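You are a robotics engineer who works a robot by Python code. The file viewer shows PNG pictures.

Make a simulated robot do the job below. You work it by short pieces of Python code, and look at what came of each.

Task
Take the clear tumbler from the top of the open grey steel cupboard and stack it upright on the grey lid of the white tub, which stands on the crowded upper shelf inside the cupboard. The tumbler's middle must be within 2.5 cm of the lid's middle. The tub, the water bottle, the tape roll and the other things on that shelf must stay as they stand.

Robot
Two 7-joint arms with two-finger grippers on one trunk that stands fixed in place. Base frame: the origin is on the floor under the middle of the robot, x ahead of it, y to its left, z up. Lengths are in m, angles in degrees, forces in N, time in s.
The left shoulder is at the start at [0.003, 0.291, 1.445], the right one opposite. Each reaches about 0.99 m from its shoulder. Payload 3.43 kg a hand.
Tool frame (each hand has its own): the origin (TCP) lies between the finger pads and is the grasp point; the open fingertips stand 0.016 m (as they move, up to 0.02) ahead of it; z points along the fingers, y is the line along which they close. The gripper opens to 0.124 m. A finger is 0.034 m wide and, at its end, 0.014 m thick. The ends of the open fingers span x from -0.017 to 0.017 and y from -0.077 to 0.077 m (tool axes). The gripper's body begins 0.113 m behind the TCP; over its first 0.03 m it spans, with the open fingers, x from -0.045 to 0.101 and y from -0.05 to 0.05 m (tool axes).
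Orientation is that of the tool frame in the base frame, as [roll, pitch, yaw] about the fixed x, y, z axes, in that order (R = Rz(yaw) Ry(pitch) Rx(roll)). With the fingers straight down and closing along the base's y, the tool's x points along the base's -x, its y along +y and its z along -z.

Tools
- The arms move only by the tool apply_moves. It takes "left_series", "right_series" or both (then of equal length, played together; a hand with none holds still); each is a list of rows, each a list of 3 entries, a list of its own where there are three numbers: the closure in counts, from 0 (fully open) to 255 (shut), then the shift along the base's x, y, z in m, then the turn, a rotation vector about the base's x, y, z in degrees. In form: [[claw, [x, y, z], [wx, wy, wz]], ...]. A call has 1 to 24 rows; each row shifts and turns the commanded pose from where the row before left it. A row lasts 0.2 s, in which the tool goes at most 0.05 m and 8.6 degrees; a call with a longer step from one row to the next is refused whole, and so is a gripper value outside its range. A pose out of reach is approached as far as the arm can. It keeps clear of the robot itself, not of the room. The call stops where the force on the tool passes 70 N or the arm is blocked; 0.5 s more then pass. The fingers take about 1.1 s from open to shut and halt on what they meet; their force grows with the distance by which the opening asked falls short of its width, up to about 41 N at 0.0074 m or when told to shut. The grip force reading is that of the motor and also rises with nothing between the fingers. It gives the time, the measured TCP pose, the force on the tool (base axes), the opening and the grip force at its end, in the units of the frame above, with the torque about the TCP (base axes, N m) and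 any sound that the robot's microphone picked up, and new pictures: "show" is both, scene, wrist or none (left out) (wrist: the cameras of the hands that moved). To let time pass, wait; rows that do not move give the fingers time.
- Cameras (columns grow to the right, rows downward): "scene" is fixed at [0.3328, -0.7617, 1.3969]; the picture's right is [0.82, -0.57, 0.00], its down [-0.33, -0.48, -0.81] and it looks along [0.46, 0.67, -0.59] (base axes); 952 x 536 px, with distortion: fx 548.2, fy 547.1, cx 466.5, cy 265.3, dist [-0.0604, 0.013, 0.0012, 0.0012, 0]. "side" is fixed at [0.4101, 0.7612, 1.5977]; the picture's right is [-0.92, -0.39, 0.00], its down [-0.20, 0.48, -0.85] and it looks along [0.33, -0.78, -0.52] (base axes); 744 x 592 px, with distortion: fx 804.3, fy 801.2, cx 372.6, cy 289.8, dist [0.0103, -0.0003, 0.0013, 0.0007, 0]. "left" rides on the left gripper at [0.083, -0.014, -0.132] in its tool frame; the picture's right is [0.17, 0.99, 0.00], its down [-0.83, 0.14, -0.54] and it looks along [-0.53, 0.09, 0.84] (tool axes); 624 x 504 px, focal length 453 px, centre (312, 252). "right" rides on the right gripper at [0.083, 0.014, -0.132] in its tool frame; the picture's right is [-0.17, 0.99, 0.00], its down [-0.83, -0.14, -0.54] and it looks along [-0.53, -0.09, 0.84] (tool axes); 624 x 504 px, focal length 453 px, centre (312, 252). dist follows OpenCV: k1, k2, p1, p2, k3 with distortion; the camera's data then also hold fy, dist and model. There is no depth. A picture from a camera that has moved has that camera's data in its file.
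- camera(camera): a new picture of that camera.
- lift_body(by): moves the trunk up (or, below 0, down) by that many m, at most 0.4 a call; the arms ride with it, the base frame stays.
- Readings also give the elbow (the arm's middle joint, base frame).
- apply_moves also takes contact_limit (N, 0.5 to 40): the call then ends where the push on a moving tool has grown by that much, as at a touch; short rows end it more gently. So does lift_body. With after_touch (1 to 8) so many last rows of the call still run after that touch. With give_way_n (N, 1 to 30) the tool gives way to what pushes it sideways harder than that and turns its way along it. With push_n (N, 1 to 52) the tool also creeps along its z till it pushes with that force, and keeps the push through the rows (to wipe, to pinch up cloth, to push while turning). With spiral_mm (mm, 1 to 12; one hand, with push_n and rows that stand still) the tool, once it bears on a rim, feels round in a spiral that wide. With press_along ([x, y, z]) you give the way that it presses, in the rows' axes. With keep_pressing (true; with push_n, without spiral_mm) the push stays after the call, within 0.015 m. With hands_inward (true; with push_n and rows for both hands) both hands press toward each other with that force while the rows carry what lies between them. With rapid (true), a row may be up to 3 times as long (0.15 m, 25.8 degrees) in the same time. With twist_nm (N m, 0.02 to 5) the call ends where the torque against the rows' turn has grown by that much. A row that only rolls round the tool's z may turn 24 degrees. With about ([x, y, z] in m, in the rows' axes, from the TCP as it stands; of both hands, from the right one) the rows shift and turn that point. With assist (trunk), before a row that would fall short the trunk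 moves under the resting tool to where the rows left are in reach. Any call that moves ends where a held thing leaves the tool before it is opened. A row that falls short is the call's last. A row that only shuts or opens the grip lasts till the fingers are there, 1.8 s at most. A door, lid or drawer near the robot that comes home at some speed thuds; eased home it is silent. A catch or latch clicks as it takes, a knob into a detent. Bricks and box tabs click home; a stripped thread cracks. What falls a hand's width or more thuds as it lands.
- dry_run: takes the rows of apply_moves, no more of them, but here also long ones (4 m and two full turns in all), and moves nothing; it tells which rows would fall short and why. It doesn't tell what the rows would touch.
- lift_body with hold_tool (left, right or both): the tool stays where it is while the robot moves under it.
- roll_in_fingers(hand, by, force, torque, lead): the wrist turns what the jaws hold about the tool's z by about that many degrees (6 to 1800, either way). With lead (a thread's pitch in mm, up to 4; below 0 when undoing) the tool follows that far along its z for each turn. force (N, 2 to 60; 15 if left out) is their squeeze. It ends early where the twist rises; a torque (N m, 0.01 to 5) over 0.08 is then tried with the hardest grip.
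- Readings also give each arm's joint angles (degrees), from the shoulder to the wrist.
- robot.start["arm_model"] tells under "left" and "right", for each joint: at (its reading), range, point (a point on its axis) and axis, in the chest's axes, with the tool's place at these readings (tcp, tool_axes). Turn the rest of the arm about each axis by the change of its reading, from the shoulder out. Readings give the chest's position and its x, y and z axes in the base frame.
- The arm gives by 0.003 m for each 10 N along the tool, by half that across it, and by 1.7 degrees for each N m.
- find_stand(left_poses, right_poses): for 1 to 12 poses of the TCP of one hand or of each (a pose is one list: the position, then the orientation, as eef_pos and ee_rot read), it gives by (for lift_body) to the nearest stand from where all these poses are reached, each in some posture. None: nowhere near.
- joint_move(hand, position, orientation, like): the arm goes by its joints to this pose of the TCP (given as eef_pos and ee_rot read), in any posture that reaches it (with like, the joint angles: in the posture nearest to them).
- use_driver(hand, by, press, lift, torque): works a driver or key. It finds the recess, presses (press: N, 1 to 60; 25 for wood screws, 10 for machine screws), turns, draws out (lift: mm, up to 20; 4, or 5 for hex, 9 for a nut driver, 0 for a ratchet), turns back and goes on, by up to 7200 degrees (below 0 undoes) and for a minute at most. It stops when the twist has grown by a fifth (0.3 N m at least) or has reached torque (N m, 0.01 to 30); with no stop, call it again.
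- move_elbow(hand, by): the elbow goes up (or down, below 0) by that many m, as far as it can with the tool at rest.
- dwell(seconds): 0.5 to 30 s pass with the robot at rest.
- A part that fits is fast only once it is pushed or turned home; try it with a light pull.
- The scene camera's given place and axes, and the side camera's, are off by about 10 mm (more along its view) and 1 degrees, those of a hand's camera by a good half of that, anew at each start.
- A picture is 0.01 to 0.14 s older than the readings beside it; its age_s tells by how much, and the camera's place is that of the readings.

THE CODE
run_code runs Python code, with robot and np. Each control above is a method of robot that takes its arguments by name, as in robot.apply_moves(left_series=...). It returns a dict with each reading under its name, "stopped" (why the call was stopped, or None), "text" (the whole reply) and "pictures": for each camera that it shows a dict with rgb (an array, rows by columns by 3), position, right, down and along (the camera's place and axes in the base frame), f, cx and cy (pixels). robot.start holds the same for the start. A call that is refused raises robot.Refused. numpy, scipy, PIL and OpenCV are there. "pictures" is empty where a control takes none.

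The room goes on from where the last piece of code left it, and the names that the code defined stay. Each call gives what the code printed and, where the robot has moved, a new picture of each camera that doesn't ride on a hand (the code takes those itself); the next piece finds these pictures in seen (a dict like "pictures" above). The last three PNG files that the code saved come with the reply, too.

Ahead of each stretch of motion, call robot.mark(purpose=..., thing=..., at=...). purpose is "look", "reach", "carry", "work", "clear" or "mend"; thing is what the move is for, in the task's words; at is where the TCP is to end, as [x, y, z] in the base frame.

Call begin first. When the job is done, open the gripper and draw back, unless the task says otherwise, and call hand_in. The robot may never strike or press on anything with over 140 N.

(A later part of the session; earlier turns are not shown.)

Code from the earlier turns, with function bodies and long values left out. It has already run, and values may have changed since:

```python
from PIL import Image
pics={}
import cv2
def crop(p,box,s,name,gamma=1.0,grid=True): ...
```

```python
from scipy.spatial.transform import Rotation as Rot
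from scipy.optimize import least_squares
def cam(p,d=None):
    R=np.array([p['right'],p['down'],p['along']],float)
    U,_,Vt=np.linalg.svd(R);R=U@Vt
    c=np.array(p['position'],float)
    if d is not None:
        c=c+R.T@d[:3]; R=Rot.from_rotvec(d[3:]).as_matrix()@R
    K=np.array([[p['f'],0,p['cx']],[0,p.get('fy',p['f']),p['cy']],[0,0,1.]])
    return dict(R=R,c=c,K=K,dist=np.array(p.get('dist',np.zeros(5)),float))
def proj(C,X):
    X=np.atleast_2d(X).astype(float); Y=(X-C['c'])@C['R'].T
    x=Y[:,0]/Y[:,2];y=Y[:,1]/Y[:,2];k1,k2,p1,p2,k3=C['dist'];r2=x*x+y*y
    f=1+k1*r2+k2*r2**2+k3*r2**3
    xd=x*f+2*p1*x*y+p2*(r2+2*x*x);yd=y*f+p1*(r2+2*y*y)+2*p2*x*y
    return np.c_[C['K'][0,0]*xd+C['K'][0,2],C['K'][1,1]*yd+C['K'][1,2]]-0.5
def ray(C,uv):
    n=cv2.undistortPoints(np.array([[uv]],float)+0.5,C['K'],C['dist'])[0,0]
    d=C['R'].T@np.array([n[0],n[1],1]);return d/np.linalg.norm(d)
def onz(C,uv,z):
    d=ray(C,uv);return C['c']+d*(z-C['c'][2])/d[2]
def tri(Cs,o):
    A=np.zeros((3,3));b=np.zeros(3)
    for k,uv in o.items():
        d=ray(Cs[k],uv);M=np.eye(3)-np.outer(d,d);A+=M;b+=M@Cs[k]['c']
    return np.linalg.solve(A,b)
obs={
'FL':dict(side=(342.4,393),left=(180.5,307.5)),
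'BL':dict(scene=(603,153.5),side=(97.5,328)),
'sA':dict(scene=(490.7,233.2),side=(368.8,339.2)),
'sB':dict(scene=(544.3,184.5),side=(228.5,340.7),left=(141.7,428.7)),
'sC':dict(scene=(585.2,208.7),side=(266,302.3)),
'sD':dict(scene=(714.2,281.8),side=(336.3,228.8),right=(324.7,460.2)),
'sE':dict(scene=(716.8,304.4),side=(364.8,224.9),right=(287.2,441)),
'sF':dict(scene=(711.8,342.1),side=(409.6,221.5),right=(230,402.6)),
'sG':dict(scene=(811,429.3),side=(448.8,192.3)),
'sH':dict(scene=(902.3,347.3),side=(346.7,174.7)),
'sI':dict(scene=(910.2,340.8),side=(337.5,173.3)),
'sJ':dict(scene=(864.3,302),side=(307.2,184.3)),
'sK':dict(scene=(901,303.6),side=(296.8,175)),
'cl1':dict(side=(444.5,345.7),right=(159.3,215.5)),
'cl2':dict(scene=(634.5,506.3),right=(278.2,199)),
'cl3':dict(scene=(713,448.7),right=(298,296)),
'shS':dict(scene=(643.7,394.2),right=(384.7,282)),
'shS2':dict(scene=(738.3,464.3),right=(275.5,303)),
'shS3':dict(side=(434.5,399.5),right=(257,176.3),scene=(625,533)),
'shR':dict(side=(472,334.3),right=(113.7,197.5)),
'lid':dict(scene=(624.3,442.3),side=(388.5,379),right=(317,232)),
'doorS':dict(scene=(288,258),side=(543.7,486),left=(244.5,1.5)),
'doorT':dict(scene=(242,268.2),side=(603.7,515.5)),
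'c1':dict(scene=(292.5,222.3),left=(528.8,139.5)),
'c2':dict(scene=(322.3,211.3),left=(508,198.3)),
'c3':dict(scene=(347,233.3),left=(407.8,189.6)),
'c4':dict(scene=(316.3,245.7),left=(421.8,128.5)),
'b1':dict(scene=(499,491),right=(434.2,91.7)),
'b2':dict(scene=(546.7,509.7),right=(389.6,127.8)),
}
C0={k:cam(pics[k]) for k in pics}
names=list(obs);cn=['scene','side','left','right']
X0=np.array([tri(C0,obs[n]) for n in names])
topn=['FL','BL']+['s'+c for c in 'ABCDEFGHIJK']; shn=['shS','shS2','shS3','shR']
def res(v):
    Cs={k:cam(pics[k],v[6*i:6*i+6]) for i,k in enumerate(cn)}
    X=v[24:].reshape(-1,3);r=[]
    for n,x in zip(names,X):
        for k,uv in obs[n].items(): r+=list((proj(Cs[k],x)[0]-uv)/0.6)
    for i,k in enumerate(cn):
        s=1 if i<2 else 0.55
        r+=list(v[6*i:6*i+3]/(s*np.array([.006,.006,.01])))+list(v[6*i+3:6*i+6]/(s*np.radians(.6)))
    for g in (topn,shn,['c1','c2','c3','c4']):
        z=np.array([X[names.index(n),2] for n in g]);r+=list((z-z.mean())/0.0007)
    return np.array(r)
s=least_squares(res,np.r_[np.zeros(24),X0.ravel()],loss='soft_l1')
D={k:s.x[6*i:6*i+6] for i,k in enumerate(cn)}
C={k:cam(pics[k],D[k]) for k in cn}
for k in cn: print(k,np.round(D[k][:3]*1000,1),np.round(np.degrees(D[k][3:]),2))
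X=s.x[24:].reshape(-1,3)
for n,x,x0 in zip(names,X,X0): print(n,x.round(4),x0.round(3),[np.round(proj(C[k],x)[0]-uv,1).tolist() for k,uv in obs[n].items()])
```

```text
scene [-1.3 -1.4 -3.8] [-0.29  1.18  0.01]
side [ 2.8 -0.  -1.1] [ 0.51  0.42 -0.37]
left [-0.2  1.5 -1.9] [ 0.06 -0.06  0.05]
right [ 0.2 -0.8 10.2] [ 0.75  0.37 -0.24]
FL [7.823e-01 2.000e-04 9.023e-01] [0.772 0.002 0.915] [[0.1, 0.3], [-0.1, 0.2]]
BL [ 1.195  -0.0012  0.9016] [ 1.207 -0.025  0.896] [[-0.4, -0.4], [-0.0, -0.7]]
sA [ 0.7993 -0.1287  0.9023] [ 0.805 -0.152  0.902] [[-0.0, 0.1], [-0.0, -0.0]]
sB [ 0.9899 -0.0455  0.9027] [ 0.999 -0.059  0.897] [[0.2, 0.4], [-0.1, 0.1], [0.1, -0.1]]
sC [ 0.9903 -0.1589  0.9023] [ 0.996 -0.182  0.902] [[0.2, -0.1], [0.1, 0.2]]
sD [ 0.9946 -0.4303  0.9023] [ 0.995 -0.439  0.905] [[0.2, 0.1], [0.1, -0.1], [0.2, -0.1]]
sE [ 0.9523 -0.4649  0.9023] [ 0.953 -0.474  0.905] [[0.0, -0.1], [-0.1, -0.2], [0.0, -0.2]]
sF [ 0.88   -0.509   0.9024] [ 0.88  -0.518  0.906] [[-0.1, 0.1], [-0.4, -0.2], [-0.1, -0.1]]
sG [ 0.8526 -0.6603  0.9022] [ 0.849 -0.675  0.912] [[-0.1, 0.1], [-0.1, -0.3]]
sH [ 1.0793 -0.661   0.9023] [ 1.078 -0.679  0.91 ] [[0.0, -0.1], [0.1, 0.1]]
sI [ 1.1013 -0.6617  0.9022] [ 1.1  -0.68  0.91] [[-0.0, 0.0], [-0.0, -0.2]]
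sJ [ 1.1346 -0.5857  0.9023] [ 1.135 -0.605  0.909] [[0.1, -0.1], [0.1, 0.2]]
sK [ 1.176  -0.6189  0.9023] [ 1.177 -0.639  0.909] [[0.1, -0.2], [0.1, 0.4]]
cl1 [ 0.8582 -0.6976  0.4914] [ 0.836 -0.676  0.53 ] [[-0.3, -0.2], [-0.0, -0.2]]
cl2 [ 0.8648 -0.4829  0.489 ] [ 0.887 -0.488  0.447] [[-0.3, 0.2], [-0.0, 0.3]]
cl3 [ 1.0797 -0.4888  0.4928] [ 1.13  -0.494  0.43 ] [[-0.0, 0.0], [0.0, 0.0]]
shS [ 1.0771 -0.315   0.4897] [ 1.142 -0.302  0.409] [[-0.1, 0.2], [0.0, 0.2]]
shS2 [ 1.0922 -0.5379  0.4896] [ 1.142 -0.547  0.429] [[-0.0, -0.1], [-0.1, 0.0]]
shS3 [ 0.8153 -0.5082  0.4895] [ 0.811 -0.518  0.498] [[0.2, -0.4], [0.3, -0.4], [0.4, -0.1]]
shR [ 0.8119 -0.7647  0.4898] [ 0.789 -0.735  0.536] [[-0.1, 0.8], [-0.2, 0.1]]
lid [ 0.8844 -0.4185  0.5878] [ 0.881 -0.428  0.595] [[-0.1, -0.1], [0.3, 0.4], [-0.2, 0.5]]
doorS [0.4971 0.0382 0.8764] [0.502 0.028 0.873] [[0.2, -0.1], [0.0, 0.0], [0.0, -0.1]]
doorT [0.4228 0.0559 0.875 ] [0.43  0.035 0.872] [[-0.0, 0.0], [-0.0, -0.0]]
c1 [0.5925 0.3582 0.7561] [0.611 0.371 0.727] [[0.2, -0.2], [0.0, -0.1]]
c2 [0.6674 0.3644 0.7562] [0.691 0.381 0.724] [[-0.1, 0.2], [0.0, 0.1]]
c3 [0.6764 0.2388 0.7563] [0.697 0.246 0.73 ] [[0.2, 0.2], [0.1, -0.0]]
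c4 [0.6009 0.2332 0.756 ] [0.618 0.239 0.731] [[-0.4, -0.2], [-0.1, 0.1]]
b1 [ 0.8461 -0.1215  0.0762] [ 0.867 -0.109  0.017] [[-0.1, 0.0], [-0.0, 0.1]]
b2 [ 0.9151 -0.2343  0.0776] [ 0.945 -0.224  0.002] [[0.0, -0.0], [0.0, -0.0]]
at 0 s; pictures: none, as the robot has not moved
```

```python
def cp(box,s,pts): return [(box[0]+x/s-0.5,box[1]+y/s-0.5) for x,y in pts]
rim={'side':cp((200,260),5,[(179,225),(205,180),(260,150),(335,136),(410,151),(450,182),(460,210),(440,250),(390,278),(320,293),(250,288),(200,267)]),
'left':cp((60,260),5,[(190,915),(250,909),(330,919),(386,937),(465,984),(497,1035),(475,1090),(420,1123),(330,1134),(253,1122),(200,1104)]),
'scene':cp((440,130),7,[(630,186),(665,175),(673,150),(661,114)])}
inner={'side':cp((200,260),5,[(257,465),(285,428),(350,410),(410,425),(430,455),(400,493),(330,510),(275,495)]),
'left':cp((60,260),5,[(320,665),(345,625),(410,612),(470,625),(535,690),(510,735),(440,750),(360,725)])}
mid={'side':cp((200,260),5,[(233,455),(270,405),(345,383),(420,400),(452,435)]),
'left':cp((60,260),5,[(282,680),(305,735),(345,769),(392,786),(450,789),(520,770),(570,720)])}
base={'side':cp((200,260),5,[(250,525),(290,542),(335,547),(400,533),(445,503)]),
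'left':cp((60,260),5,[(350,578),(420,570),(490,587),(545,620),(575,665)])}
def circ_res(c,r,pts,CC=None):
    CC=CC or C
    out=[]
    for k,l in pts.items():
        th=np.linspace(0,2*np.pi,1441)
        P=proj(CC[k],np.c_[c[0]+r*np.cos(th),c[1]+r*np.sin(th),np.full_like(th,c[2])])
        for uv in l:
            q=onz(CC[k],uv,c[2]);sg=np.sign(np.hypot(q[0]-c[0],q[1]-c[1])-r)
            i=np.argmin(np.linalg.norm(P[:-1]-uv,axis=1));t=P[i+1]-P[i];t/=np.linalg.norm(t);d=np.array(uv)-P[i]
            out.append(sg*abs(t[0]*d[1]-t[1]*d[0]))
    return np.array(out)
for n,pp in dict(rim=rim,inner=inner,mid=mid,base=base).items():
    s2=least_squares(lambda v:circ_res(v[:3],v[3],pp),[0.9,-0.03,0.99 if n=='rim' else 0.91,0.035],diff_step=1e-4,x_scale=0.01)
    print(n,s2.x.round(4),np.abs(s2.fun).max().round(2))
lidp={'side':cp((200,260),5,[(880,514),(950,508),(1020,522),(1070,555),(1089,600),(1065,650),(1010,682),(940,690),(870,675),(820,640)]),
'right':cp((100,90),4,[(720,570),(740,505),(800,452),(870,437),(950,457),(1005,515),(1020,570),(1000,635),(940,686),(870,701),(790,678),(738,625)]),
'scene':cp((420,120),3,[(512,955),(535,908),(595,887),(660,905),(705,948),(716,990),(690,1035),(630,1052),(560,1032),(522,992)])}
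s2=least_squares(lambda v:circ_res(v[:3],v[3],lidp),[0.884,-0.418,0.588,0.055],diff_step=1e-4,x_scale=0.01);print('lid',s2.x.round(4),np.abs(s2.fun).max().round(2))
# ceiling front lower edge
for k,uv in [('scene',(660,386.5)),('scene',(846,535.5)),('side',(418,299.5)),('side',(469,227)),('right',(137,324)),('right',(399,289))]:
    d=ray(C[k],uv);c=C[k]['c'];print(k,(c+d*(0.781-c[0])/d[0]).round(4))
for k,uv in [('scene',(660,372)),('scene',(870,535.5)),('side',(410,299.5)),('right',(137,339)),('right',(399,305.5))]:
    print(k,onz(C[k],uv,0.9023).round(4))
print('rdoor tip',onz(C['side'],(680,206),0.876), onz(C['side'],(620,328),0.876))
print('tape',onz(C['scene'],(503,360),0.54),'bottle',onz(C['scene'],(632,366),0.49))
```

```text
rim [ 0.9183 -0.037   0.9944  0.039 ] 1.49
inner [ 0.9176 -0.0372  0.9095  0.0245] 0.44
mid [ 0.9171 -0.0363  0.915   0.032 ] 1.16
base [ 0.919  -0.0371  0.9033  0.033 ] 0.89
lid [ 0.8841 -0.418   0.5899  0.0586] 1.04
scene [ 0.781  -0.5115  0.883 ]
scene [ 0.781  -0.7451  0.8809]
side [ 0.781  -0.2906  0.8806]
side [ 0.781  -0.5719  0.8792]
right [ 0.781  -0.5753  0.8811]
right [ 0.781  -0.3293  0.8814]
scene [ 0.7827 -0.5052  0.9023]
scene [ 0.7809 -0.7593  0.9023]
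side [ 0.7815 -0.254   0.9023]
right [ 0.781  -0.568   0.9023]
right [ 0.7819 -0.3326  0.9023]
rdoor tip [ 0.41817475 -0.82420282  0.876     ] [ 0.46326882 -0.33958487  0.876     ]
tape [ 0.85988691 -0.0995414   0.54      ] bottle [ 1.11957841 -0.24297348  0.49      ]
at 0 s; pictures: none, as the robot has not moved
```

```python
def ori(tilt,yaw):
    # tilt: deg of the fingers below the horizontal; yaw: heading; camera on the underside
    return Rot.from_euler('z',yaw,degrees=True)*Rot.from_euler('y',-(90-tilt),degrees=True)*Rot.from_euler('xyz',[180,0,180],degrees=True)
def pose(p,R): return list(map(float,p))+list(map(float,R.as_euler('xyz',degrees=True)))
print(ori(35,0).as_matrix().round(2))
for tilt in (25,35,45):
  for yg,yp in ((0,0),(20,0),(20,-10),(35,10)):
    g=pose([0.918,-0.037,0.96],ori(tilt,yg));p=pose([0.884,-0.418,0.65],ori(tilt,yp))
    o=[]
    for ps in ([g],[p],[g,p]):
        r=robot.find_stand(right_poses=ps);o.append(r.get('by'))
    print(tilt,yg,yp,o)
print(r)
```

```text
[[-0.57 -0.    0.82]
 [ 0.    1.    0.  ]
 [-0.82  0.   -0.57]]
25 0 0 [-0.5, -0.5, -0.5]
25 20 0 [-0.5, -0.5, -0.5]
25 20 -10 [-0.5, -0.5, -0.5]
25 35 10 [-0.5, -0.5, -0.5]
35 0 0 [-0.5, -0.5, -0.5]
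35 20 0 [-0.5, -0.5, -0.5]
35 20 -10 [-0.5, -0.5, -0.5]
35 35 10 [-0.5, -0.5, -0.5]
45 0 0 [-0.5, -0.5, -0.5]
45 20 0 [-0.4, -0.5, -0.4]
45 20 -10 [-0.4, -0.5, -0.4]
45 35 10 [-0.4, -0.5, -0.5]
{'stopped': None, 'text': 'by: -0.5', 'by': -0.5, 'pictures': {}}
at 0 s; pictures: scene, side
```

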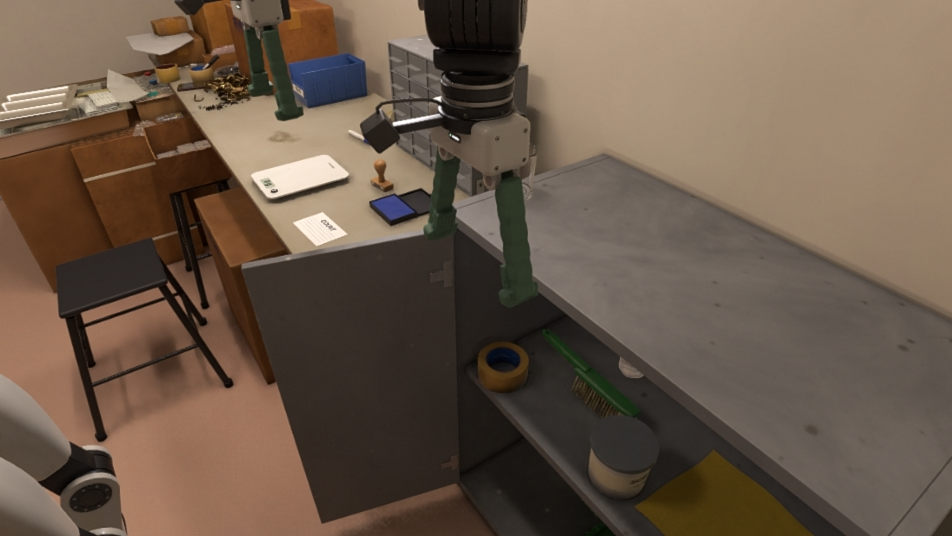

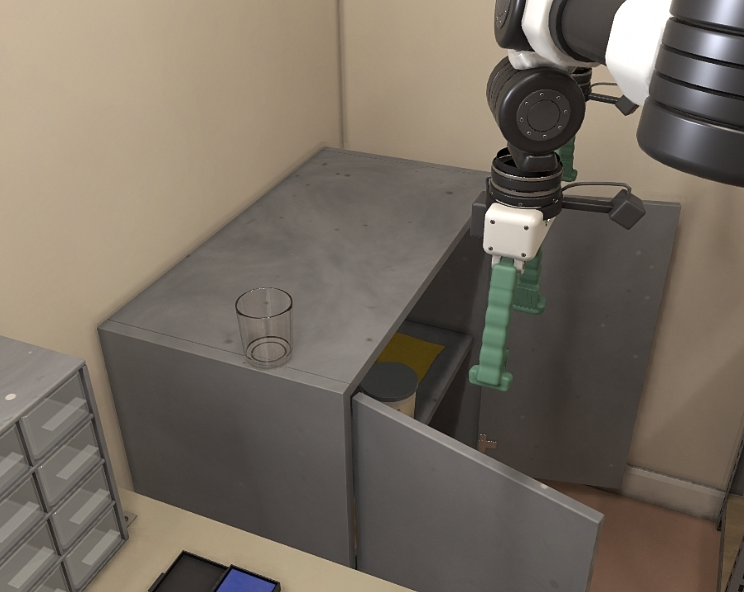

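```python
AM=robot.start['arm_model']
def fk(hand,q,chest=None):
    m=AM[hand];R=np.eye(3);t=np.zeros(3);pts=[]
    for i in range(7):
        p=np.array(m['point'][i]);a=np.array(m['axis'][i]);a=a/np.linalg.norm(a)
        pts.append(R@p+t)
        Ri=Rot.from_rotvec(a*np.radians(q[i]-m['at'][i])).as_matrix()
        t=t+R@(p-Ri@p);R=R@Ri
    tcp=R@np.array(m['tcp'])+t;Rt=R@np.array(m['tool_axes']).T
    pts=np.array(pts+[tcp])
    if chest is not None:
        c,A=chest;pts=pts@A+c;Rt=A.T@Rt
    return pts,Rt
ch0=(np.array(robot.start['chest position']),np.array(robot.start['chest axes']))
for h in('left','right'):
    P,Rt=fk(h,AM[h]['at'],ch0);print(h,P.round(3),Rt.round(2))
def ik(hand,p,R,chest,q0,w=0.0005):
    lo,hi=np.array(AM[hand]['range']).T
    def f(q):
        P,Rt=fk(hand,q,chest)
        return np.r_[(P[-1]-p)*100,Rot.from_matrix(Rt@R.as_matrix().T).as_rotvec()*30,w*(q-q0)]
    s=least_squares(f,np.clip(q0,lo+1,hi-1),bounds=(lo,hi))
    return s.x,np.linalg.norm(s.fun[:3])*10,np.degrees(np.linalg.norm(s.fun[3:6])/30)
qr=np.array(AM['right']['at'])
for d in (0.2,0.3,0.4,0.5,0.59):
    ch=(ch0[0]-[0,0,d],ch0[1])
    for nm,p,R in (('g',[.918,-.037,.96],ori(35,20)),('p',[.884,-.418,.65],ori(35,-5))):
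        q,e,ea=ik('right',np.array(p),R,ch,qr);print(d,nm,q.round(0),round(e,1),round(ea,1))
print('table corner',onz(C['left'],(361,67),0.756),onz(C['left'],(623,112),0.756),onz(C['left'],(286,425),0.756))
print('box',tri(C,dict(scene=(229.5,266.5),left=(544,6))))
print('drawer unit',tri(C,dict(side=(82,362),left=(353,460))))
def rows_to(p0,R0,p1,R1,n,claw=0):
    dp=(np.array(p1)-p0)/n;dr=(R1*R0.inv()).as_rotvec(degrees=True)/n
    return [[claw,dp.tolist(),dr.tolist()] for _ in range(n)]
pr=np.array(robot.start['right_eef_pos']);Rr=Rot.from_euler('xyz',robot.start['right_ee_rot'],degrees=True)
print(robot.dry_run(right_series=rows_to(pr,Rr,[.918,-.037,.96],ori(35,20),12))['text'])
```

```text
left [[0.003 0.216 1.446]
 [0.003 0.291 1.446]
 [0.117 0.31  1.457]
 [0.387 0.323 1.479]
 [0.537 0.092 1.453]
 [0.547 0.097 1.374]
 [0.547 0.097 1.319]
 [0.547 0.097 1.129]] [[-1.  0. -0.]
 [ 0.  1. -0.]
 [ 0. -0. -1.]]
right [[ 0.003 -0.216  1.446]
 [ 0.003 -0.291  1.446]
 [ 0.114 -0.258  1.444]
 [ 0.381 -0.212  1.435]
 [ 0.598 -0.381  1.404]
 [ 0.601 -0.378  1.324]
 [ 0.601 -0.378  1.269]
 [ 0.601 -0.378  1.079]] [[-1.  0. -0.]
 [ 0.  1.  0.]
 [ 0.  0. -1.]]
0.2 g [  90.  -15.  147.   10.   17.   12. -150.] 21.0 1.6
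0.2 p [ 61.   3.  71.  10.   0.  -8. -68.] 83.1 0.7
0.3 g [  98.  -15.  147.   10.   23.   17. -147.] 11.3 1.1
0.3 p [ 65.   6.  29.  10.   0. -13. -26.] 32.3 0.7
0.4 g [ 107.  -15.  147.   11.   29.   22. -143.] 13.4 1.6
0.4 p [  82.   -1.  115.   23.   17.   -9. -117.] 0.0 0.0
0.5 g [103. -15.   8.  10.   0. -50.  -8.] 16.9 1.9
0.5 p [  93.   -9.  110.   42.   26.  -16. -119.] 0.0 0.0
0.59 g [ 121.  -14.  147.   12.   37.   27. -137.] 40.9 6.0
0.59 p [ 101.  -11.  106.   47.   35.  -16. -120.] 0.0 0.0
table corner [0.54804188 0.15062338 0.756     ] [0.54571062 0.44830474 0.756     ] [1.1518907 0.1536784 0.756    ]
box [0.44689417 0.34253623 0.70358258]
drawer unit [0.99352237 0.20852722 0.97990905]
right hand would fall short: row 1, 2, 3, 4, 5, 6, 7, 8, 9, 10, 11, 12 (row 1: the arm would meet the robot's body; short by 0.04 m and 5.0 degrees; the last pose is in reach with the trunk moved by -0.2 m; with assist the robot looks for a place from which the rows are in reach)
at 0 s; pictures: scene, side
```

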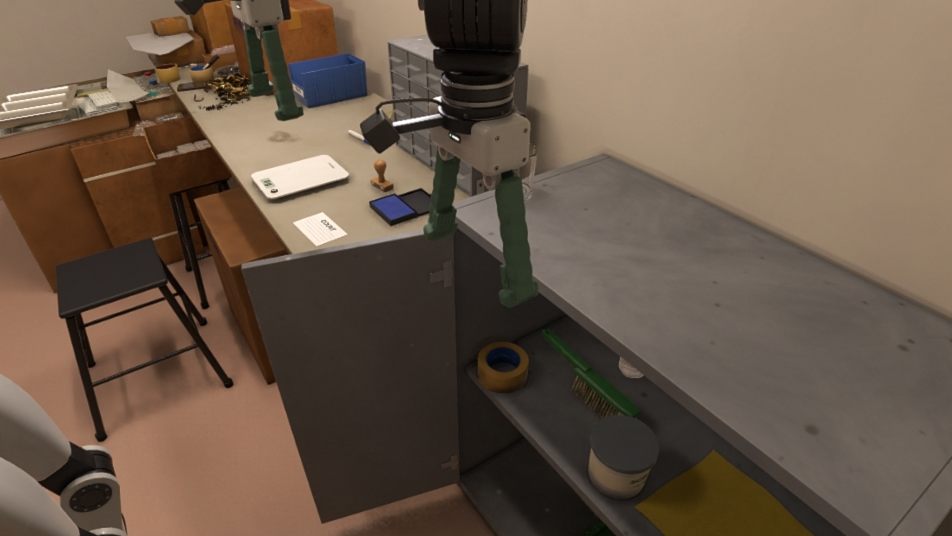

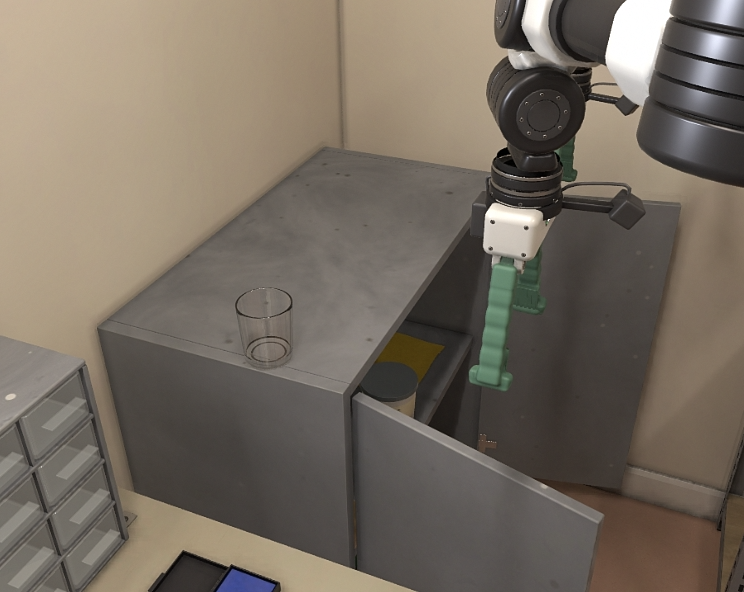

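```python
pl=np.array(robot.start['left_eef_pos']);Rl=Rot.from_euler('xyz',robot.start['left_ee_rot'],degrees=True)
for tgt,R in (([.70,-.38,1.08],ori(35,10)),([.75,-.30,1.08],ori(35,20)),([.65,-.38,1.05],ori(35,20)),([.6,-.38,1.08],ori(40,0)),([.78,-.2,1.08],ori(40,25))):
    print(tgt,robot.dry_run(right_series=rows_to(pr,Rr,tgt,R,10))['text'])
for x in (0.8,0.85,0.9,0.95,1.0,1.05,1.1,1.15,1.2,1.25):
    print(x,[robot.find_stand(right_poses=[pose([x,-0.3,z],ori(20,0))]).get('by') for z in (1.3,1.1,0.9,0.7,0.5)])
```

```text
[0.7, -0.38, 1.08] right hand would fall short: row 1, 2, 3, 4, 5, 6, 7, 8, 9, 10 (row 1: the arm would meet the robot's body; short by 0.01 m and 6.0 degrees; another posture of the arm reaches the last pose; with assist the robot looks for a place from which the rows are in reach)
[0.75, -0.3, 1.08] right hand would fall short: row 1, 2, 3, 4, 5, 6, 7, 8, 9, 10 (row 1: the arm would meet the robot's body; short by 0.017 m and 6.0 degrees; another posture of the arm reaches the last pose; with assist the robot looks for a place from which the rows are in reach)
[0.65, -0.38, 1.05] right hand would fall short: row 1, 2, 3, 4, 5, 6, 7, 8, 9, 10 (row 1: the arm would meet the robot's body; short by 0.006 m and 6.0 degrees; another posture of the arm reaches the last pose; with assist the robot looks for a place from which the rows are in reach)
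[0.6, -0.38, 1.08] right hand would fall short: row 1, 2, 3, 4, 5, 6, 7, 8, 9, 10 (row 1: the arm would meet the robot's body; short by 0.0 m and 5.0 degrees; another posture of the arm reaches the last pose; with assist the robot looks for a place from which the rows are in reach)
[0.78, -0.2, 1.08] right hand would fall short: row 1, 2, 3, 4, 5, 6, 7, 8, 9, 10 (row 1: the arm would meet the robot's body; short by 0.025 m and 6.0 degrees; another posture of the arm reaches the last pose; with assist the robot looks for a place from which the rows are in reach)
0.8 [0.0, -0.1, -0.2, -0.3, -0.5]
0.85 [-0.1, -0.1, -0.2, -0.4, -0.5]
0.9 [-0.1, -0.2, -0.3, -0.4, -0.5]
0.95 [-0.1, -0.4, -0.4, -0.5, -0.5]
1.0 [-0.2, -0.4, -0.5, -0.5, -0.5]
1.05 [None, None, -0.5, -0.5, None]
1.1 [None, None, None, None, None]
1.15 [None, None, None, None, None]
1.2 [None, None, None, None, None]
1.25 [None, None, None, None, None]
at 0 s; pictures: scene, side
```

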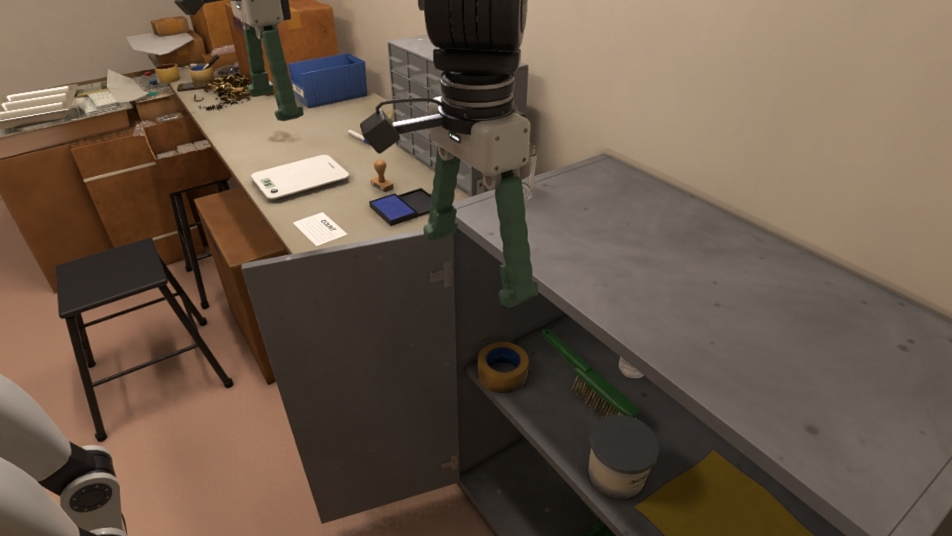

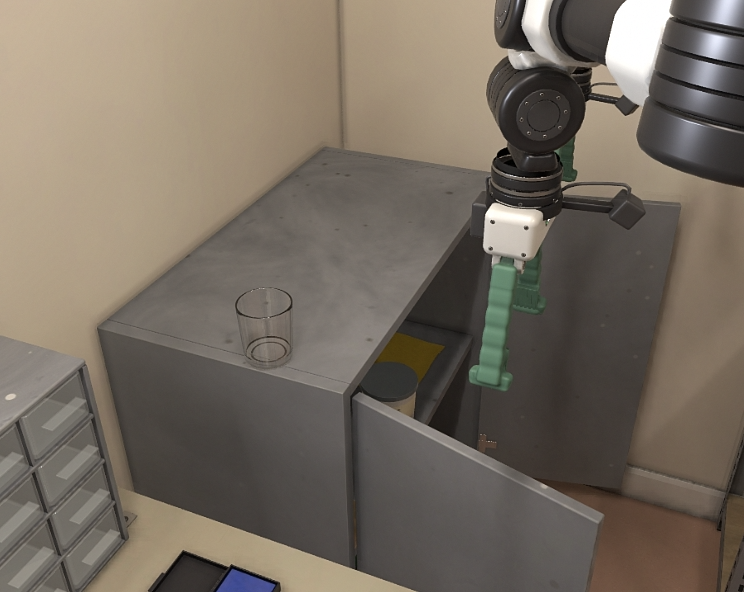

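```python
for h in ('right','left'):
  for d in np.r_[np.eye(6),-np.eye(6)]:
    rows=[[0,(d[:3]*0.02).tolist(),(d[3:]*5).tolist()]]*3
    print(h,d,robot.dry_run(**{h+'_series':rows})['text'][:170])
```

```text
right [1. 0. 0. 0. 0. 0.] every row is in reach
right [0. 1. 0. 0. 0. 0.] right hand would fall short: row 1, 2, 3 (row 1: the arm would meet the robot's body; short by 0.02 m and 0.0 degrees; another posture of the arm reaches the last pose; w
right [0. 0. 1. 0. 0. 0.] right hand would fall short: row 1, 2, 3 (row 1: the arm would meet the robot's body; short by 0.02 m and 0.0 degrees; another posture of the arm reaches the last pose; w
right [0. 0. 0. 1. 0. 0.] every row is in reach
right [0. 0. 0. 0. 1. 0.] every row is in reach
right [0. 0. 0. 0. 0. 1.] every row is in reach
right [-1. -0. -0. -0. -0. -0.] right hand would fall short: row 1, 2, 3 (row 1: the arm would meet the robot's body; short by 0.02 m and 0.0 degrees; another posture of the arm reaches the last pose; w
right [-0. -1. -0. -0. -0. -0.] every row is in reach
right [-0. -0. -1. -0. -0. -0.] every row is in reach
right [-0. -0. -0. -1. -0. -0.] right hand would fall short: row 1, 2, 3 (row 1: the arm would meet the robot's body; short by 0.0 m and 5.0 degrees; another posture of the arm reaches the last pose; wi
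right [-0. -0. -0. -0. -1. -0.] right hand would fall short: row 1, 2, 3 (row 1: the arm would meet the robot's body; short by 0.0 m and 5.0 degrees; another posture of the arm reaches the last pose; wi
right [-0. -0. -0. -0. -0. -1.] every row is in reach
left [1. 0. 0. 0. 0. 0.] every row is in reach
left [0. 1. 0. 0. 0. 0.] every row is in reach
left [0. 0. 1. 0. 0. 0.] every row is in reach
left [0. 0. 0. 1. 0. 0.] every row is in reach
left [0. 0. 0. 0. 1. 0.] every row is in reach
left [0. 0. 0. 0. 0. 1.] every row is in reach
left [-1. -0. -0. -0. -0. -0.] every row is in reach
left [-0. -1. -0. -0. -0. -0.] every row is in reach
left [-0. -0. -1. -0. -0. -0.] every row is in reach
left [-0. -0. -0. -1. -0. -0.] every row is in reach
left [-0. -0. -0. -0. -1. -0.] every row is in reach
left [-0. -0. -0. -0. -0. -1.] every row is in reach
at 0 s; pictures: scene, side
```

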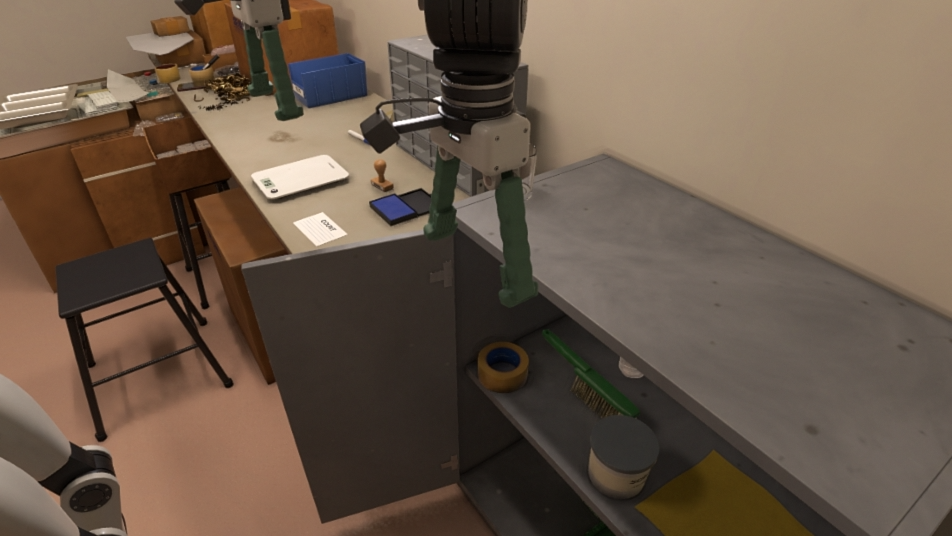

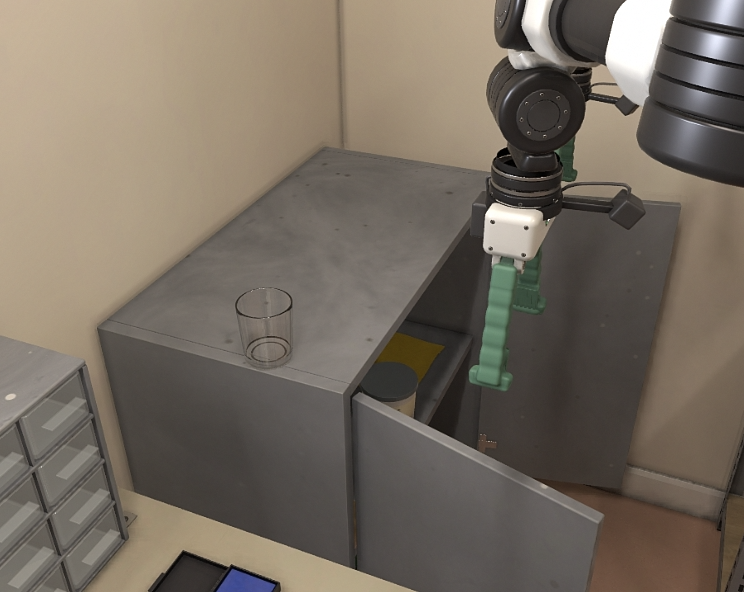

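```python
import time
t0=time.time()
def by(x,z,tilt): 
    b=robot.find_stand(right_poses=[pose([x,-0.33,z],ori(tilt,0))]).get('by');return -9 if b is None else b
B={}
for lev in (0,-0.2,-0.3,-0.5):
    for z,tilt in ((1.445+lev,0),(1.445+lev-0.45,30)):
        lo,hi=0.7,1.15
        for _ in range(6):
            m=(lo+hi)/2
            if by(m,z,tilt)>=lev-1e-6: lo=m
            else: hi=m
        B[(lev,tilt)]=lo;print(lev,round(z,3),tilt,round(lo,3))
print(time.time()-t0)
for dz,dx in ((0.2,-0.05),(0.3,-0.05),(0.3,-0.1),(0.4,-0.1),(0.5,-0.1)):
    print(dz,dx,robot.dry_run(left_series=rows_to(pl,Rl,pl+[dx,0,dz],Rl,20))['text'])
print('stool',[onz(C['scene'],uv,0.5).round(2) for uv in ((56,267),(152,239),(168,277),(59,313))])
print('box',[onz(C['scene'],uv,0.7).round(2) for uv in ((229.5,266.5),(195,199))])
```

```text
code11:12: UserWarning: Gimbal lock detected. Setting third angle to zero since it is not possible to uniquely determine all angles.
  if by(m,z,tilt)>=lev-1e-6: lo=m
0 1.445 0 0.841
0 0.995 30 0.714
-0.2 1.245 0 0.925
-0.2 0.795 30 0.805
-0.3 1.145 0 0.946
-0.3 0.695 30 0.82
-0.5 0.945 0 1.108
-0.5 0.495 30 1.002
4.725335597991943
0.2 -0.05 every row is in reach
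0.3 -0.05 every row is in reach
0.3 -0.1 every row is in reach
0.4 -0.1 every row is in reach
0.5 -0.1 left hand would fall short: row 16, 17, 18, 19, 20 (row 16: the arm would meet the robot's body; short by 0.024 m and 0.0 degrees; another posture of the arm reaches the last pose; with assist the robot looks for a place from which the rows are in reach)
stool [array([0.02, 0.97, 0.5 ]), array([0.29, 0.97, 0.5 ]), array([0.3 , 0.72, 0.5 ]), array([0.02, 0.72, 0.5 ])]
box [array([0.43, 0.35, 0.7 ]), array([0.43, 0.74, 0.7 ])]
at 0 s; pictures: scene, side
```

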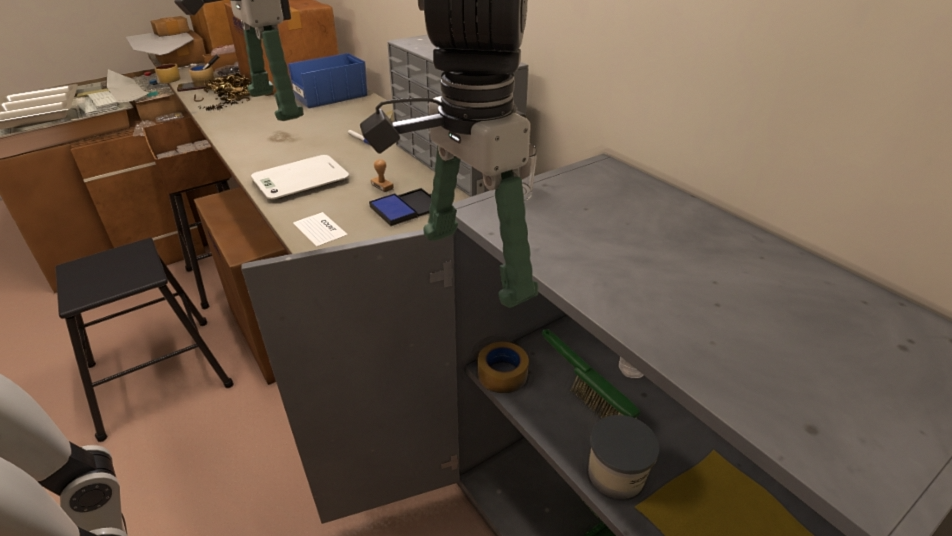

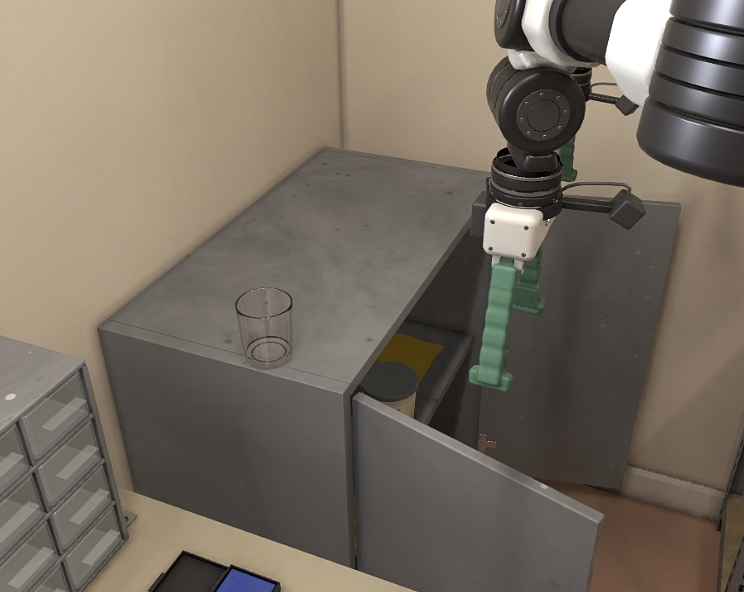

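```python
import warnings;warnings.filterwarnings('ignore')
for lev in (-0.1,-0.4):
    for z,tilt in ((1.445+lev,0),(1.445+lev-0.45,30)):
        lo,hi=0.7,1.15
        for _ in range(6):
            m=(lo+hi)/2
            if by(m,z,tilt)>=lev-1e-6: lo=m
            else: hi=m
        B[(lev,tilt)]=lo;print(lev,round(z,3),tilt,round(lo,3))
qn=np.array([70,0,-50,50,-30,-20,50.])
for d,dx in ((0.18,0.08),(0.25,0.095),(0.3,0.105),(0.35,0.12),(0.4,0.15)):
    ch=(ch0[0]+[dx,0,-d],ch0[1])
    for nm,p,R in (('g',[.918,-.037,.96],ori(35,22)),('p',[.884,-.418,.65],ori(35,-3)),('pre',[.68,-.40,.69],ori(35,-3))):
        q,e,ea=ik('right',np.array(p),R,ch,qn,w=0.002);print(d,nm,q.round(0),round(e,1),round(ea,1),fk('right',q,ch)[0][3].round(2))
```

```text
-0.1 1.345 0 0.904
-0.1 0.895 30 0.777
-0.4 1.045 0 0.967
-0.4 0.595 30 0.848
0.18 g [ 69.   5. -49.  49. -27. -35.  56.] 0.0 0.0 [ 0.44 -0.3   1.11]
0.18 p [ 56.  13. -60.  10.  -0.   1.  63.] 31.2 0.5 [ 0.38 -0.35  1.03]
0.18 pre [ 20.  40. -44.  83.   9. -30.  54.] 0.0 0.0 [ 0.18 -0.52  0.97]
0.25 g [ 72.   7. -45.  59. -36. -43.  62.] 0.0 0.0 [ 0.46 -0.31  1.05]
0.25 p [ 50.  23. -45.  37.  -6. -15.  52.] 0.0 0.0 [ 0.36 -0.42  0.95]
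0.25 pre [ 20.  48. -43.  97.   6. -40.  59.] 0.0 0.0 [ 0.18 -0.56  0.93]
0.3 g [ 74.   7. -42.  62. -44. -47.  67.] 0.0 0.0 [ 0.47 -0.32  1.02]
0.3 p [ 47.  30. -43.  55.  -9. -25.  55.] 0.0 0.0 [ 0.35 -0.46  0.9 ]
0.3 pre [ 21.  53. -43. 106.   1. -45.  65.] 0.0 0.0 [ 0.19 -0.59  0.91]
0.35 g [ 78.   7. -39.  66. -53. -51.  74.] 0.0 0.0 [ 0.49 -0.32  0.99]
0.35 p [ 45.  35. -41.  68. -14. -33.  59.] 0.0 0.0 [ 0.35 -0.49  0.85]
0.35 pre [ 25.  60. -45. 115.  -5. -50.  74.] 0.0 0.0 [ 0.21 -0.61  0.9 ]
0.4 g [ 82.   8. -38.  71. -66. -52.  87.] 0.0 0.0 [ 0.53 -0.32  0.97]
0.4 p [ 42.  40. -37.  82. -20. -40.  65.] 0.0 0.0 [ 0.35 -0.53  0.81]
0.4 pre [ 33.  69. -52. 124. -11. -55.  88.] 0.0 0.0 [ 0.24 -0.64  0.91]
at 0 s; pictures: scene, side
```

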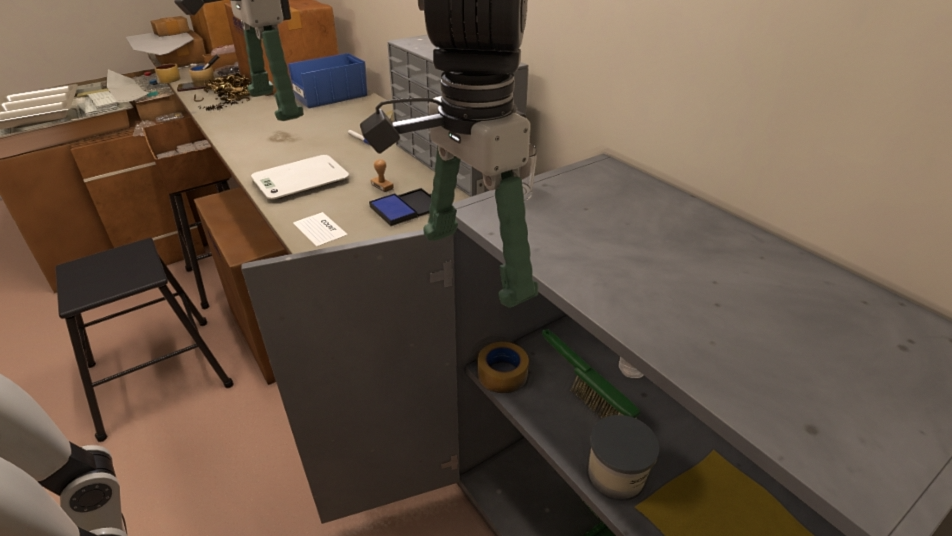

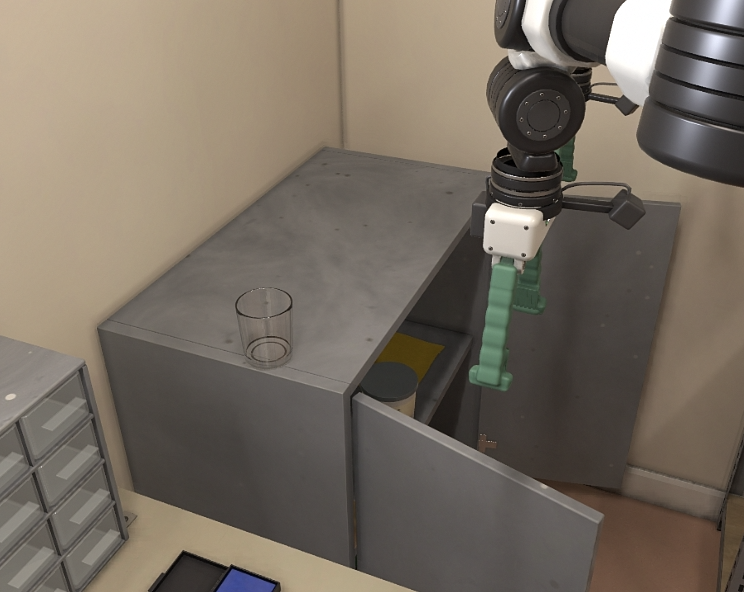

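```python
TG=np.array([0.918,-0.037,0.956]);YG=22;RG=ori(35,YG)
hd=np.array([np.cos(np.radians(YG)),np.sin(np.radians(YG)),0])
P1=TG-0.19*hd+[0,0,0.09]
print(P1)
for seed in ([50,10,-45,70,-10,-35,50.],[45,0,-25,70,-10,-35,25.],[60,20,-65,70,-10,-35,65.]):
    q1,e,ea=ik('right',P1,RG,ch0,np.array(seed),w=0.003);print('q1',q1.round(0),e,ea,fk('right',q1,ch0)[0][3].round(2))
    for t in np.linspace(0,1,11):
        P,Rt=fk('right',qr+(q1-qr)*t,ch0);print('  ',round(t,1),P[-1].round(3),Rt[:,2].round(2),Rt[:,0].round(2),'elbow',P[3].round(2))
    q2,e,ea=ik('right',P1,RG,(ch0[0]+[0.105,0,-0.3],ch0[1]),q1,w=0.003);print('after lift',q2.round(0),e,ea)
```

```text
[ 0.74183507 -0.10817525  1.046     ]
q1 [ 48.  18. -44.  76. -22. -40.  50.] 0.0039752283357869485 0.0006840775497836133 [ 0.27 -0.39  1.18]
   0.0 [ 0.601 -0.378  1.079] [-0.  0. -1.] [-1.  0.  0.] elbow [ 0.38 -0.21  1.44]
   0.1 [ 0.634 -0.528  1.115] [ 0.15 -0.32 -0.94] [-0.91  0.32 -0.25] elbow [ 0.38 -0.23  1.41]
   0.2 [ 0.661 -0.648  1.196] [ 0.27 -0.61 -0.75] [-0.7   0.41 -0.59] elbow [ 0.38 -0.26  1.39]
   0.3 [ 0.69  -0.717  1.305] [ 0.39 -0.79 -0.47] [-0.43  0.29 -0.85] elbow [ 0.38 -0.28  1.36]
   0.4 [ 0.73  -0.722  1.416] [ 0.53 -0.83 -0.17] [-0.17  0.09 -0.98] elbow [ 0.37 -0.29  1.34]
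   0.5 [ 0.78  -0.663  1.501] [ 0.68 -0.73  0.08] [ 0.04 -0.07 -1.  ] elbow [ 0.36 -0.31  1.31]
   0.6 [ 0.832 -0.554  1.532] [ 0.84 -0.5   0.21] [ 0.17 -0.13 -0.98] elbow [ 0.35 -0.33  1.28]
   0.7 [ 0.872 -0.417  1.494] [ 0.96 -0.22  0.19] [ 0.16 -0.12 -0.98] elbow [ 0.34 -0.34  1.26]
   0.8 [ 0.879 -0.28   1.387] [1.   0.05 0.01] [ 0.02 -0.11 -0.99] elbow [ 0.32 -0.36  1.23]
   0.9 [ 0.838 -0.17   1.228] [ 0.93  0.24 -0.27] [-0.24 -0.13 -0.96] elbow [ 0.3  -0.37  1.21]
   1.0 [ 0.742 -0.108  1.046] [ 0.76  0.31 -0.57] [-0.53 -0.21 -0.82] elbow [ 0.27 -0.39  1.18]
after lift [ 85.  28. -52. 107. -84. -42. 128.] 0.04138471469942361 0.008461318405525503
q1 [ 39.   6. -23.  76. -21. -46.  26.] 0.004939384029920571 0.0007627950273492849 [ 0.24 -0.32  1.14]
   0.0 [ 0.601 -0.378  1.079] [-0.  0. -1.] [-1.  0.  0.] elbow [ 0.38 -0.21  1.44]
   0.1 [ 0.631 -0.503  1.091] [ 0.14 -0.28 -0.95] [-0.94  0.28 -0.21] elbow [ 0.38 -0.23  1.4 ]
   0.2 [ 0.659 -0.606  1.138] [ 0.26 -0.52 -0.81] [-0.78  0.38 -0.5 ] elbow [ 0.38 -0.24  1.37]
   0.3 [ 0.692 -0.671  1.208] [ 0.39 -0.7  -0.6 ] [-0.59  0.31 -0.75] elbow [ 0.37 -0.25  1.34]
   0.4 [ 0.734 -0.688  1.285] [ 0.54 -0.75 -0.37] [-0.39  0.16 -0.91] elbow [ 0.36 -0.27  1.31]
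   0.5 [ 0.783 -0.652  1.346] [ 0.7  -0.69 -0.17] [-0.22  0.02 -0.98] elbow [ 0.35 -0.28  1.28]
   0.6 [ 0.83  -0.57   1.373] [ 0.85 -0.53 -0.05] [-0.1  -0.07 -0.99] elbow [ 0.34 -0.29  1.25]
   0.7 [ 0.863 -0.455  1.354] [ 0.96 -0.29 -0.05] [-0.08 -0.09 -0.99] elbow [ 0.32 -0.3   1.22]
   0.8 [ 0.866 -0.327  1.285] [ 0.99 -0.04 -0.16] [-0.16 -0.1  -0.98] elbow [ 0.29 -0.3   1.19]
   0.9 [ 0.827 -0.205  1.177] [ 0.92  0.17 -0.35] [-0.33 -0.14 -0.94] elbow [ 0.27 -0.31  1.16]
   1.0 [ 0.742 -0.108  1.046] [ 0.76  0.31 -0.57] [-0.53 -0.21 -0.82] elbow [ 0.24 -0.32  1.14]
after lift [ 85.  28. -52. 107. -84. -42. 128.] 0.05855827228923481 0.0126987084883735
q1 [ 59.  24. -64.  76. -20. -35.  68.] 0.0030712589854255887 0.0006399325667731795 [ 0.3  -0.42  1.23]
   0.0 [ 0.601 -0.378  1.079] [-0.  0. -1.] [-1.  0.  0.] elbow [ 0.38 -0.21  1.44]
   0.1 [ 0.638 -0.544  1.14 ] [ 0.16 -0.36 -0.92] [-0.89  0.35 -0.29] elbow [ 0.38 -0.24  1.42]
   0.2 [ 0.663 -0.671  1.252] [ 0.28 -0.67 -0.69] [-0.62  0.42 -0.66] elbow [ 0.39 -0.26  1.4 ]
   0.3 [ 0.687 -0.734  1.394] [ 0.39 -0.85 -0.36] [-0.29  0.25 -0.92] elbow [ 0.38 -0.29  1.39]
   0.4 [ 0.721 -0.721  1.534] [ 0.51 -0.86  0.  ] [ 0.02  0.01 -1.  ] elbow [ 0.38 -0.31  1.37]
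   0.5 [ 0.767 -0.636  1.633] [ 0.65 -0.7   0.29] [ 0.26 -0.15 -0.95] elbow [ 0.37 -0.32  1.35]
   0.6 [ 0.82  -0.5    1.662] [ 0.8  -0.43  0.42] [ 0.38 -0.17 -0.91] elbow [ 0.37 -0.34  1.32]
   0.7 [ 0.863 -0.347  1.603] [ 0.93 -0.11  0.36] [ 0.35 -0.13 -0.93] elbow [ 0.35 -0.36  1.3 ]
   0.8 [ 0.875 -0.211  1.462] [0.98 0.16 0.13] [ 0.15 -0.1  -0.98] elbow [ 0.34 -0.38  1.28]
   0.9 [ 0.837 -0.126  1.263] [ 0.93  0.31 -0.22] [-0.18 -0.14 -0.97] elbow [ 0.32 -0.4   1.25]
   1.0 [ 0.742 -0.108  1.046] [ 0.76  0.31 -0.57] [-0.53 -0.21 -0.82] elbow [ 0.3  -0.42  1.23]
after lift [ 91.  31. -62. 108. -77. -39. 130.] 0.0314293622257449 0.006344122144437217
at 0 s; pictures: none, as the robot has not moved
```

```python
from scipy.spatial.transform import Slerp
from scipy.interpolate import make_interp_spline
def bez(P,t):
    P=[np.array(p,float) for p in P]
    while len(P)>1: P=[(1-t)*a+t*b for a,b in zip(P[:-1],P[1:])]
    return P[0]
def path_rows(ps,Rs,claw=0):
    return [[claw,(ps[i+1]-ps[i]).tolist(),(Rs[i+1]*Rs[i].inv()).as_rotvec(degrees=True).tolist()] for i in range(len(ps)-1)]
def curve(ctrl,R0,R1,n,claw=0,rt=lambda t:t,ease=False):
    ts=np.linspace(0,1,n+1)
    if ease: ts=0.5*ts+0.5*(3*ts**2-2*ts**3)
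    sl=Slerp([0,1],Rot.concatenate([R0,R1]))
    return path_rows([bez(ctrl,t) for t in ts],[sl(float(np.clip(rt(t),0,1))) for t in ts],claw)
for name,ctrl,R1 in (
 ('a',[pr,[.80,-.36,1.08]],ori(35,10)),
 ('b',[pr,[.80,-.36,1.02]],ori(35,20)),
 ('c',[pr,[.78,-.38,1.03],[.78,-.2,1.03]],ori(35,22)),
 ('d',[pr,[.76,-.38,1.0],P1],ori(35,22)),
 ('e',[pr,[.85,-.38,1.03],P1],ori(35,22)),
 ('f',[pr,[.72,-.38,0.98],[.74,-.25,1.0]],ori(35,22)),
 ('g',[pr,[.72,-.38,0.95],[.74,-.15,1.0]],ori(35,22)),
 ):
    print(name,robot.dry_run(right_series=curve(ctrl,Rr,R1,16))['text'][:260])
```

```text
a right hand would fall short: row 1, 2, 3, 4, 5, 6, 7, 8, 9, 10, 11, 12, 13, 14, 15, 16 (row 1: the arm would meet the robot's body; short by 0.012 m and 3.0 degrees; another posture of the arm reaches the last pose; with assist the robot looks for a place from
b every row is in reach
c right hand would fall short: row 11, 15, 16 (row 11: the arm would meet the robot's body; short by 0.017 m and 4.0 degrees; another posture of the arm reaches the last pose; with assist the robot looks for a place from which the rows are in reach)
d right hand would fall short: row 7, 8, 9, 10, 11, 12, 13, 14, 15, 16 (row 7: the arm would meet the robot's body; short by 0.014 m and 3.0 degrees; another posture of the arm reaches the last pose; with assist the robot looks for a place from which the rows ar
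e right hand would fall short: row 10, 12, 13, 14, 15, 16 (row 10: the arm would meet the robot's body; short by 0.009 m and 2.0 degrees; another posture of the arm reaches the last pose; with assist the robot looks for a place from which the rows are in reach)
f right hand would fall short: row 8, 16 (row 8: the arm would meet the robot's body; short by 0.013 m and 4.0 degrees; another posture of the arm reaches the last pose; with assist the robot looks for a place from which the rows are in reach)
g right hand would fall short: row 6, 10, 11, 12, 13, 14, 15, 16 (row 6: the arm would meet the robot's body; short by 0.015 m and 3.0 degrees; another posture of the arm reaches the last pose; with assist the robot looks for a place from which the rows are in r
at 0 s; pictures: scene, side
```

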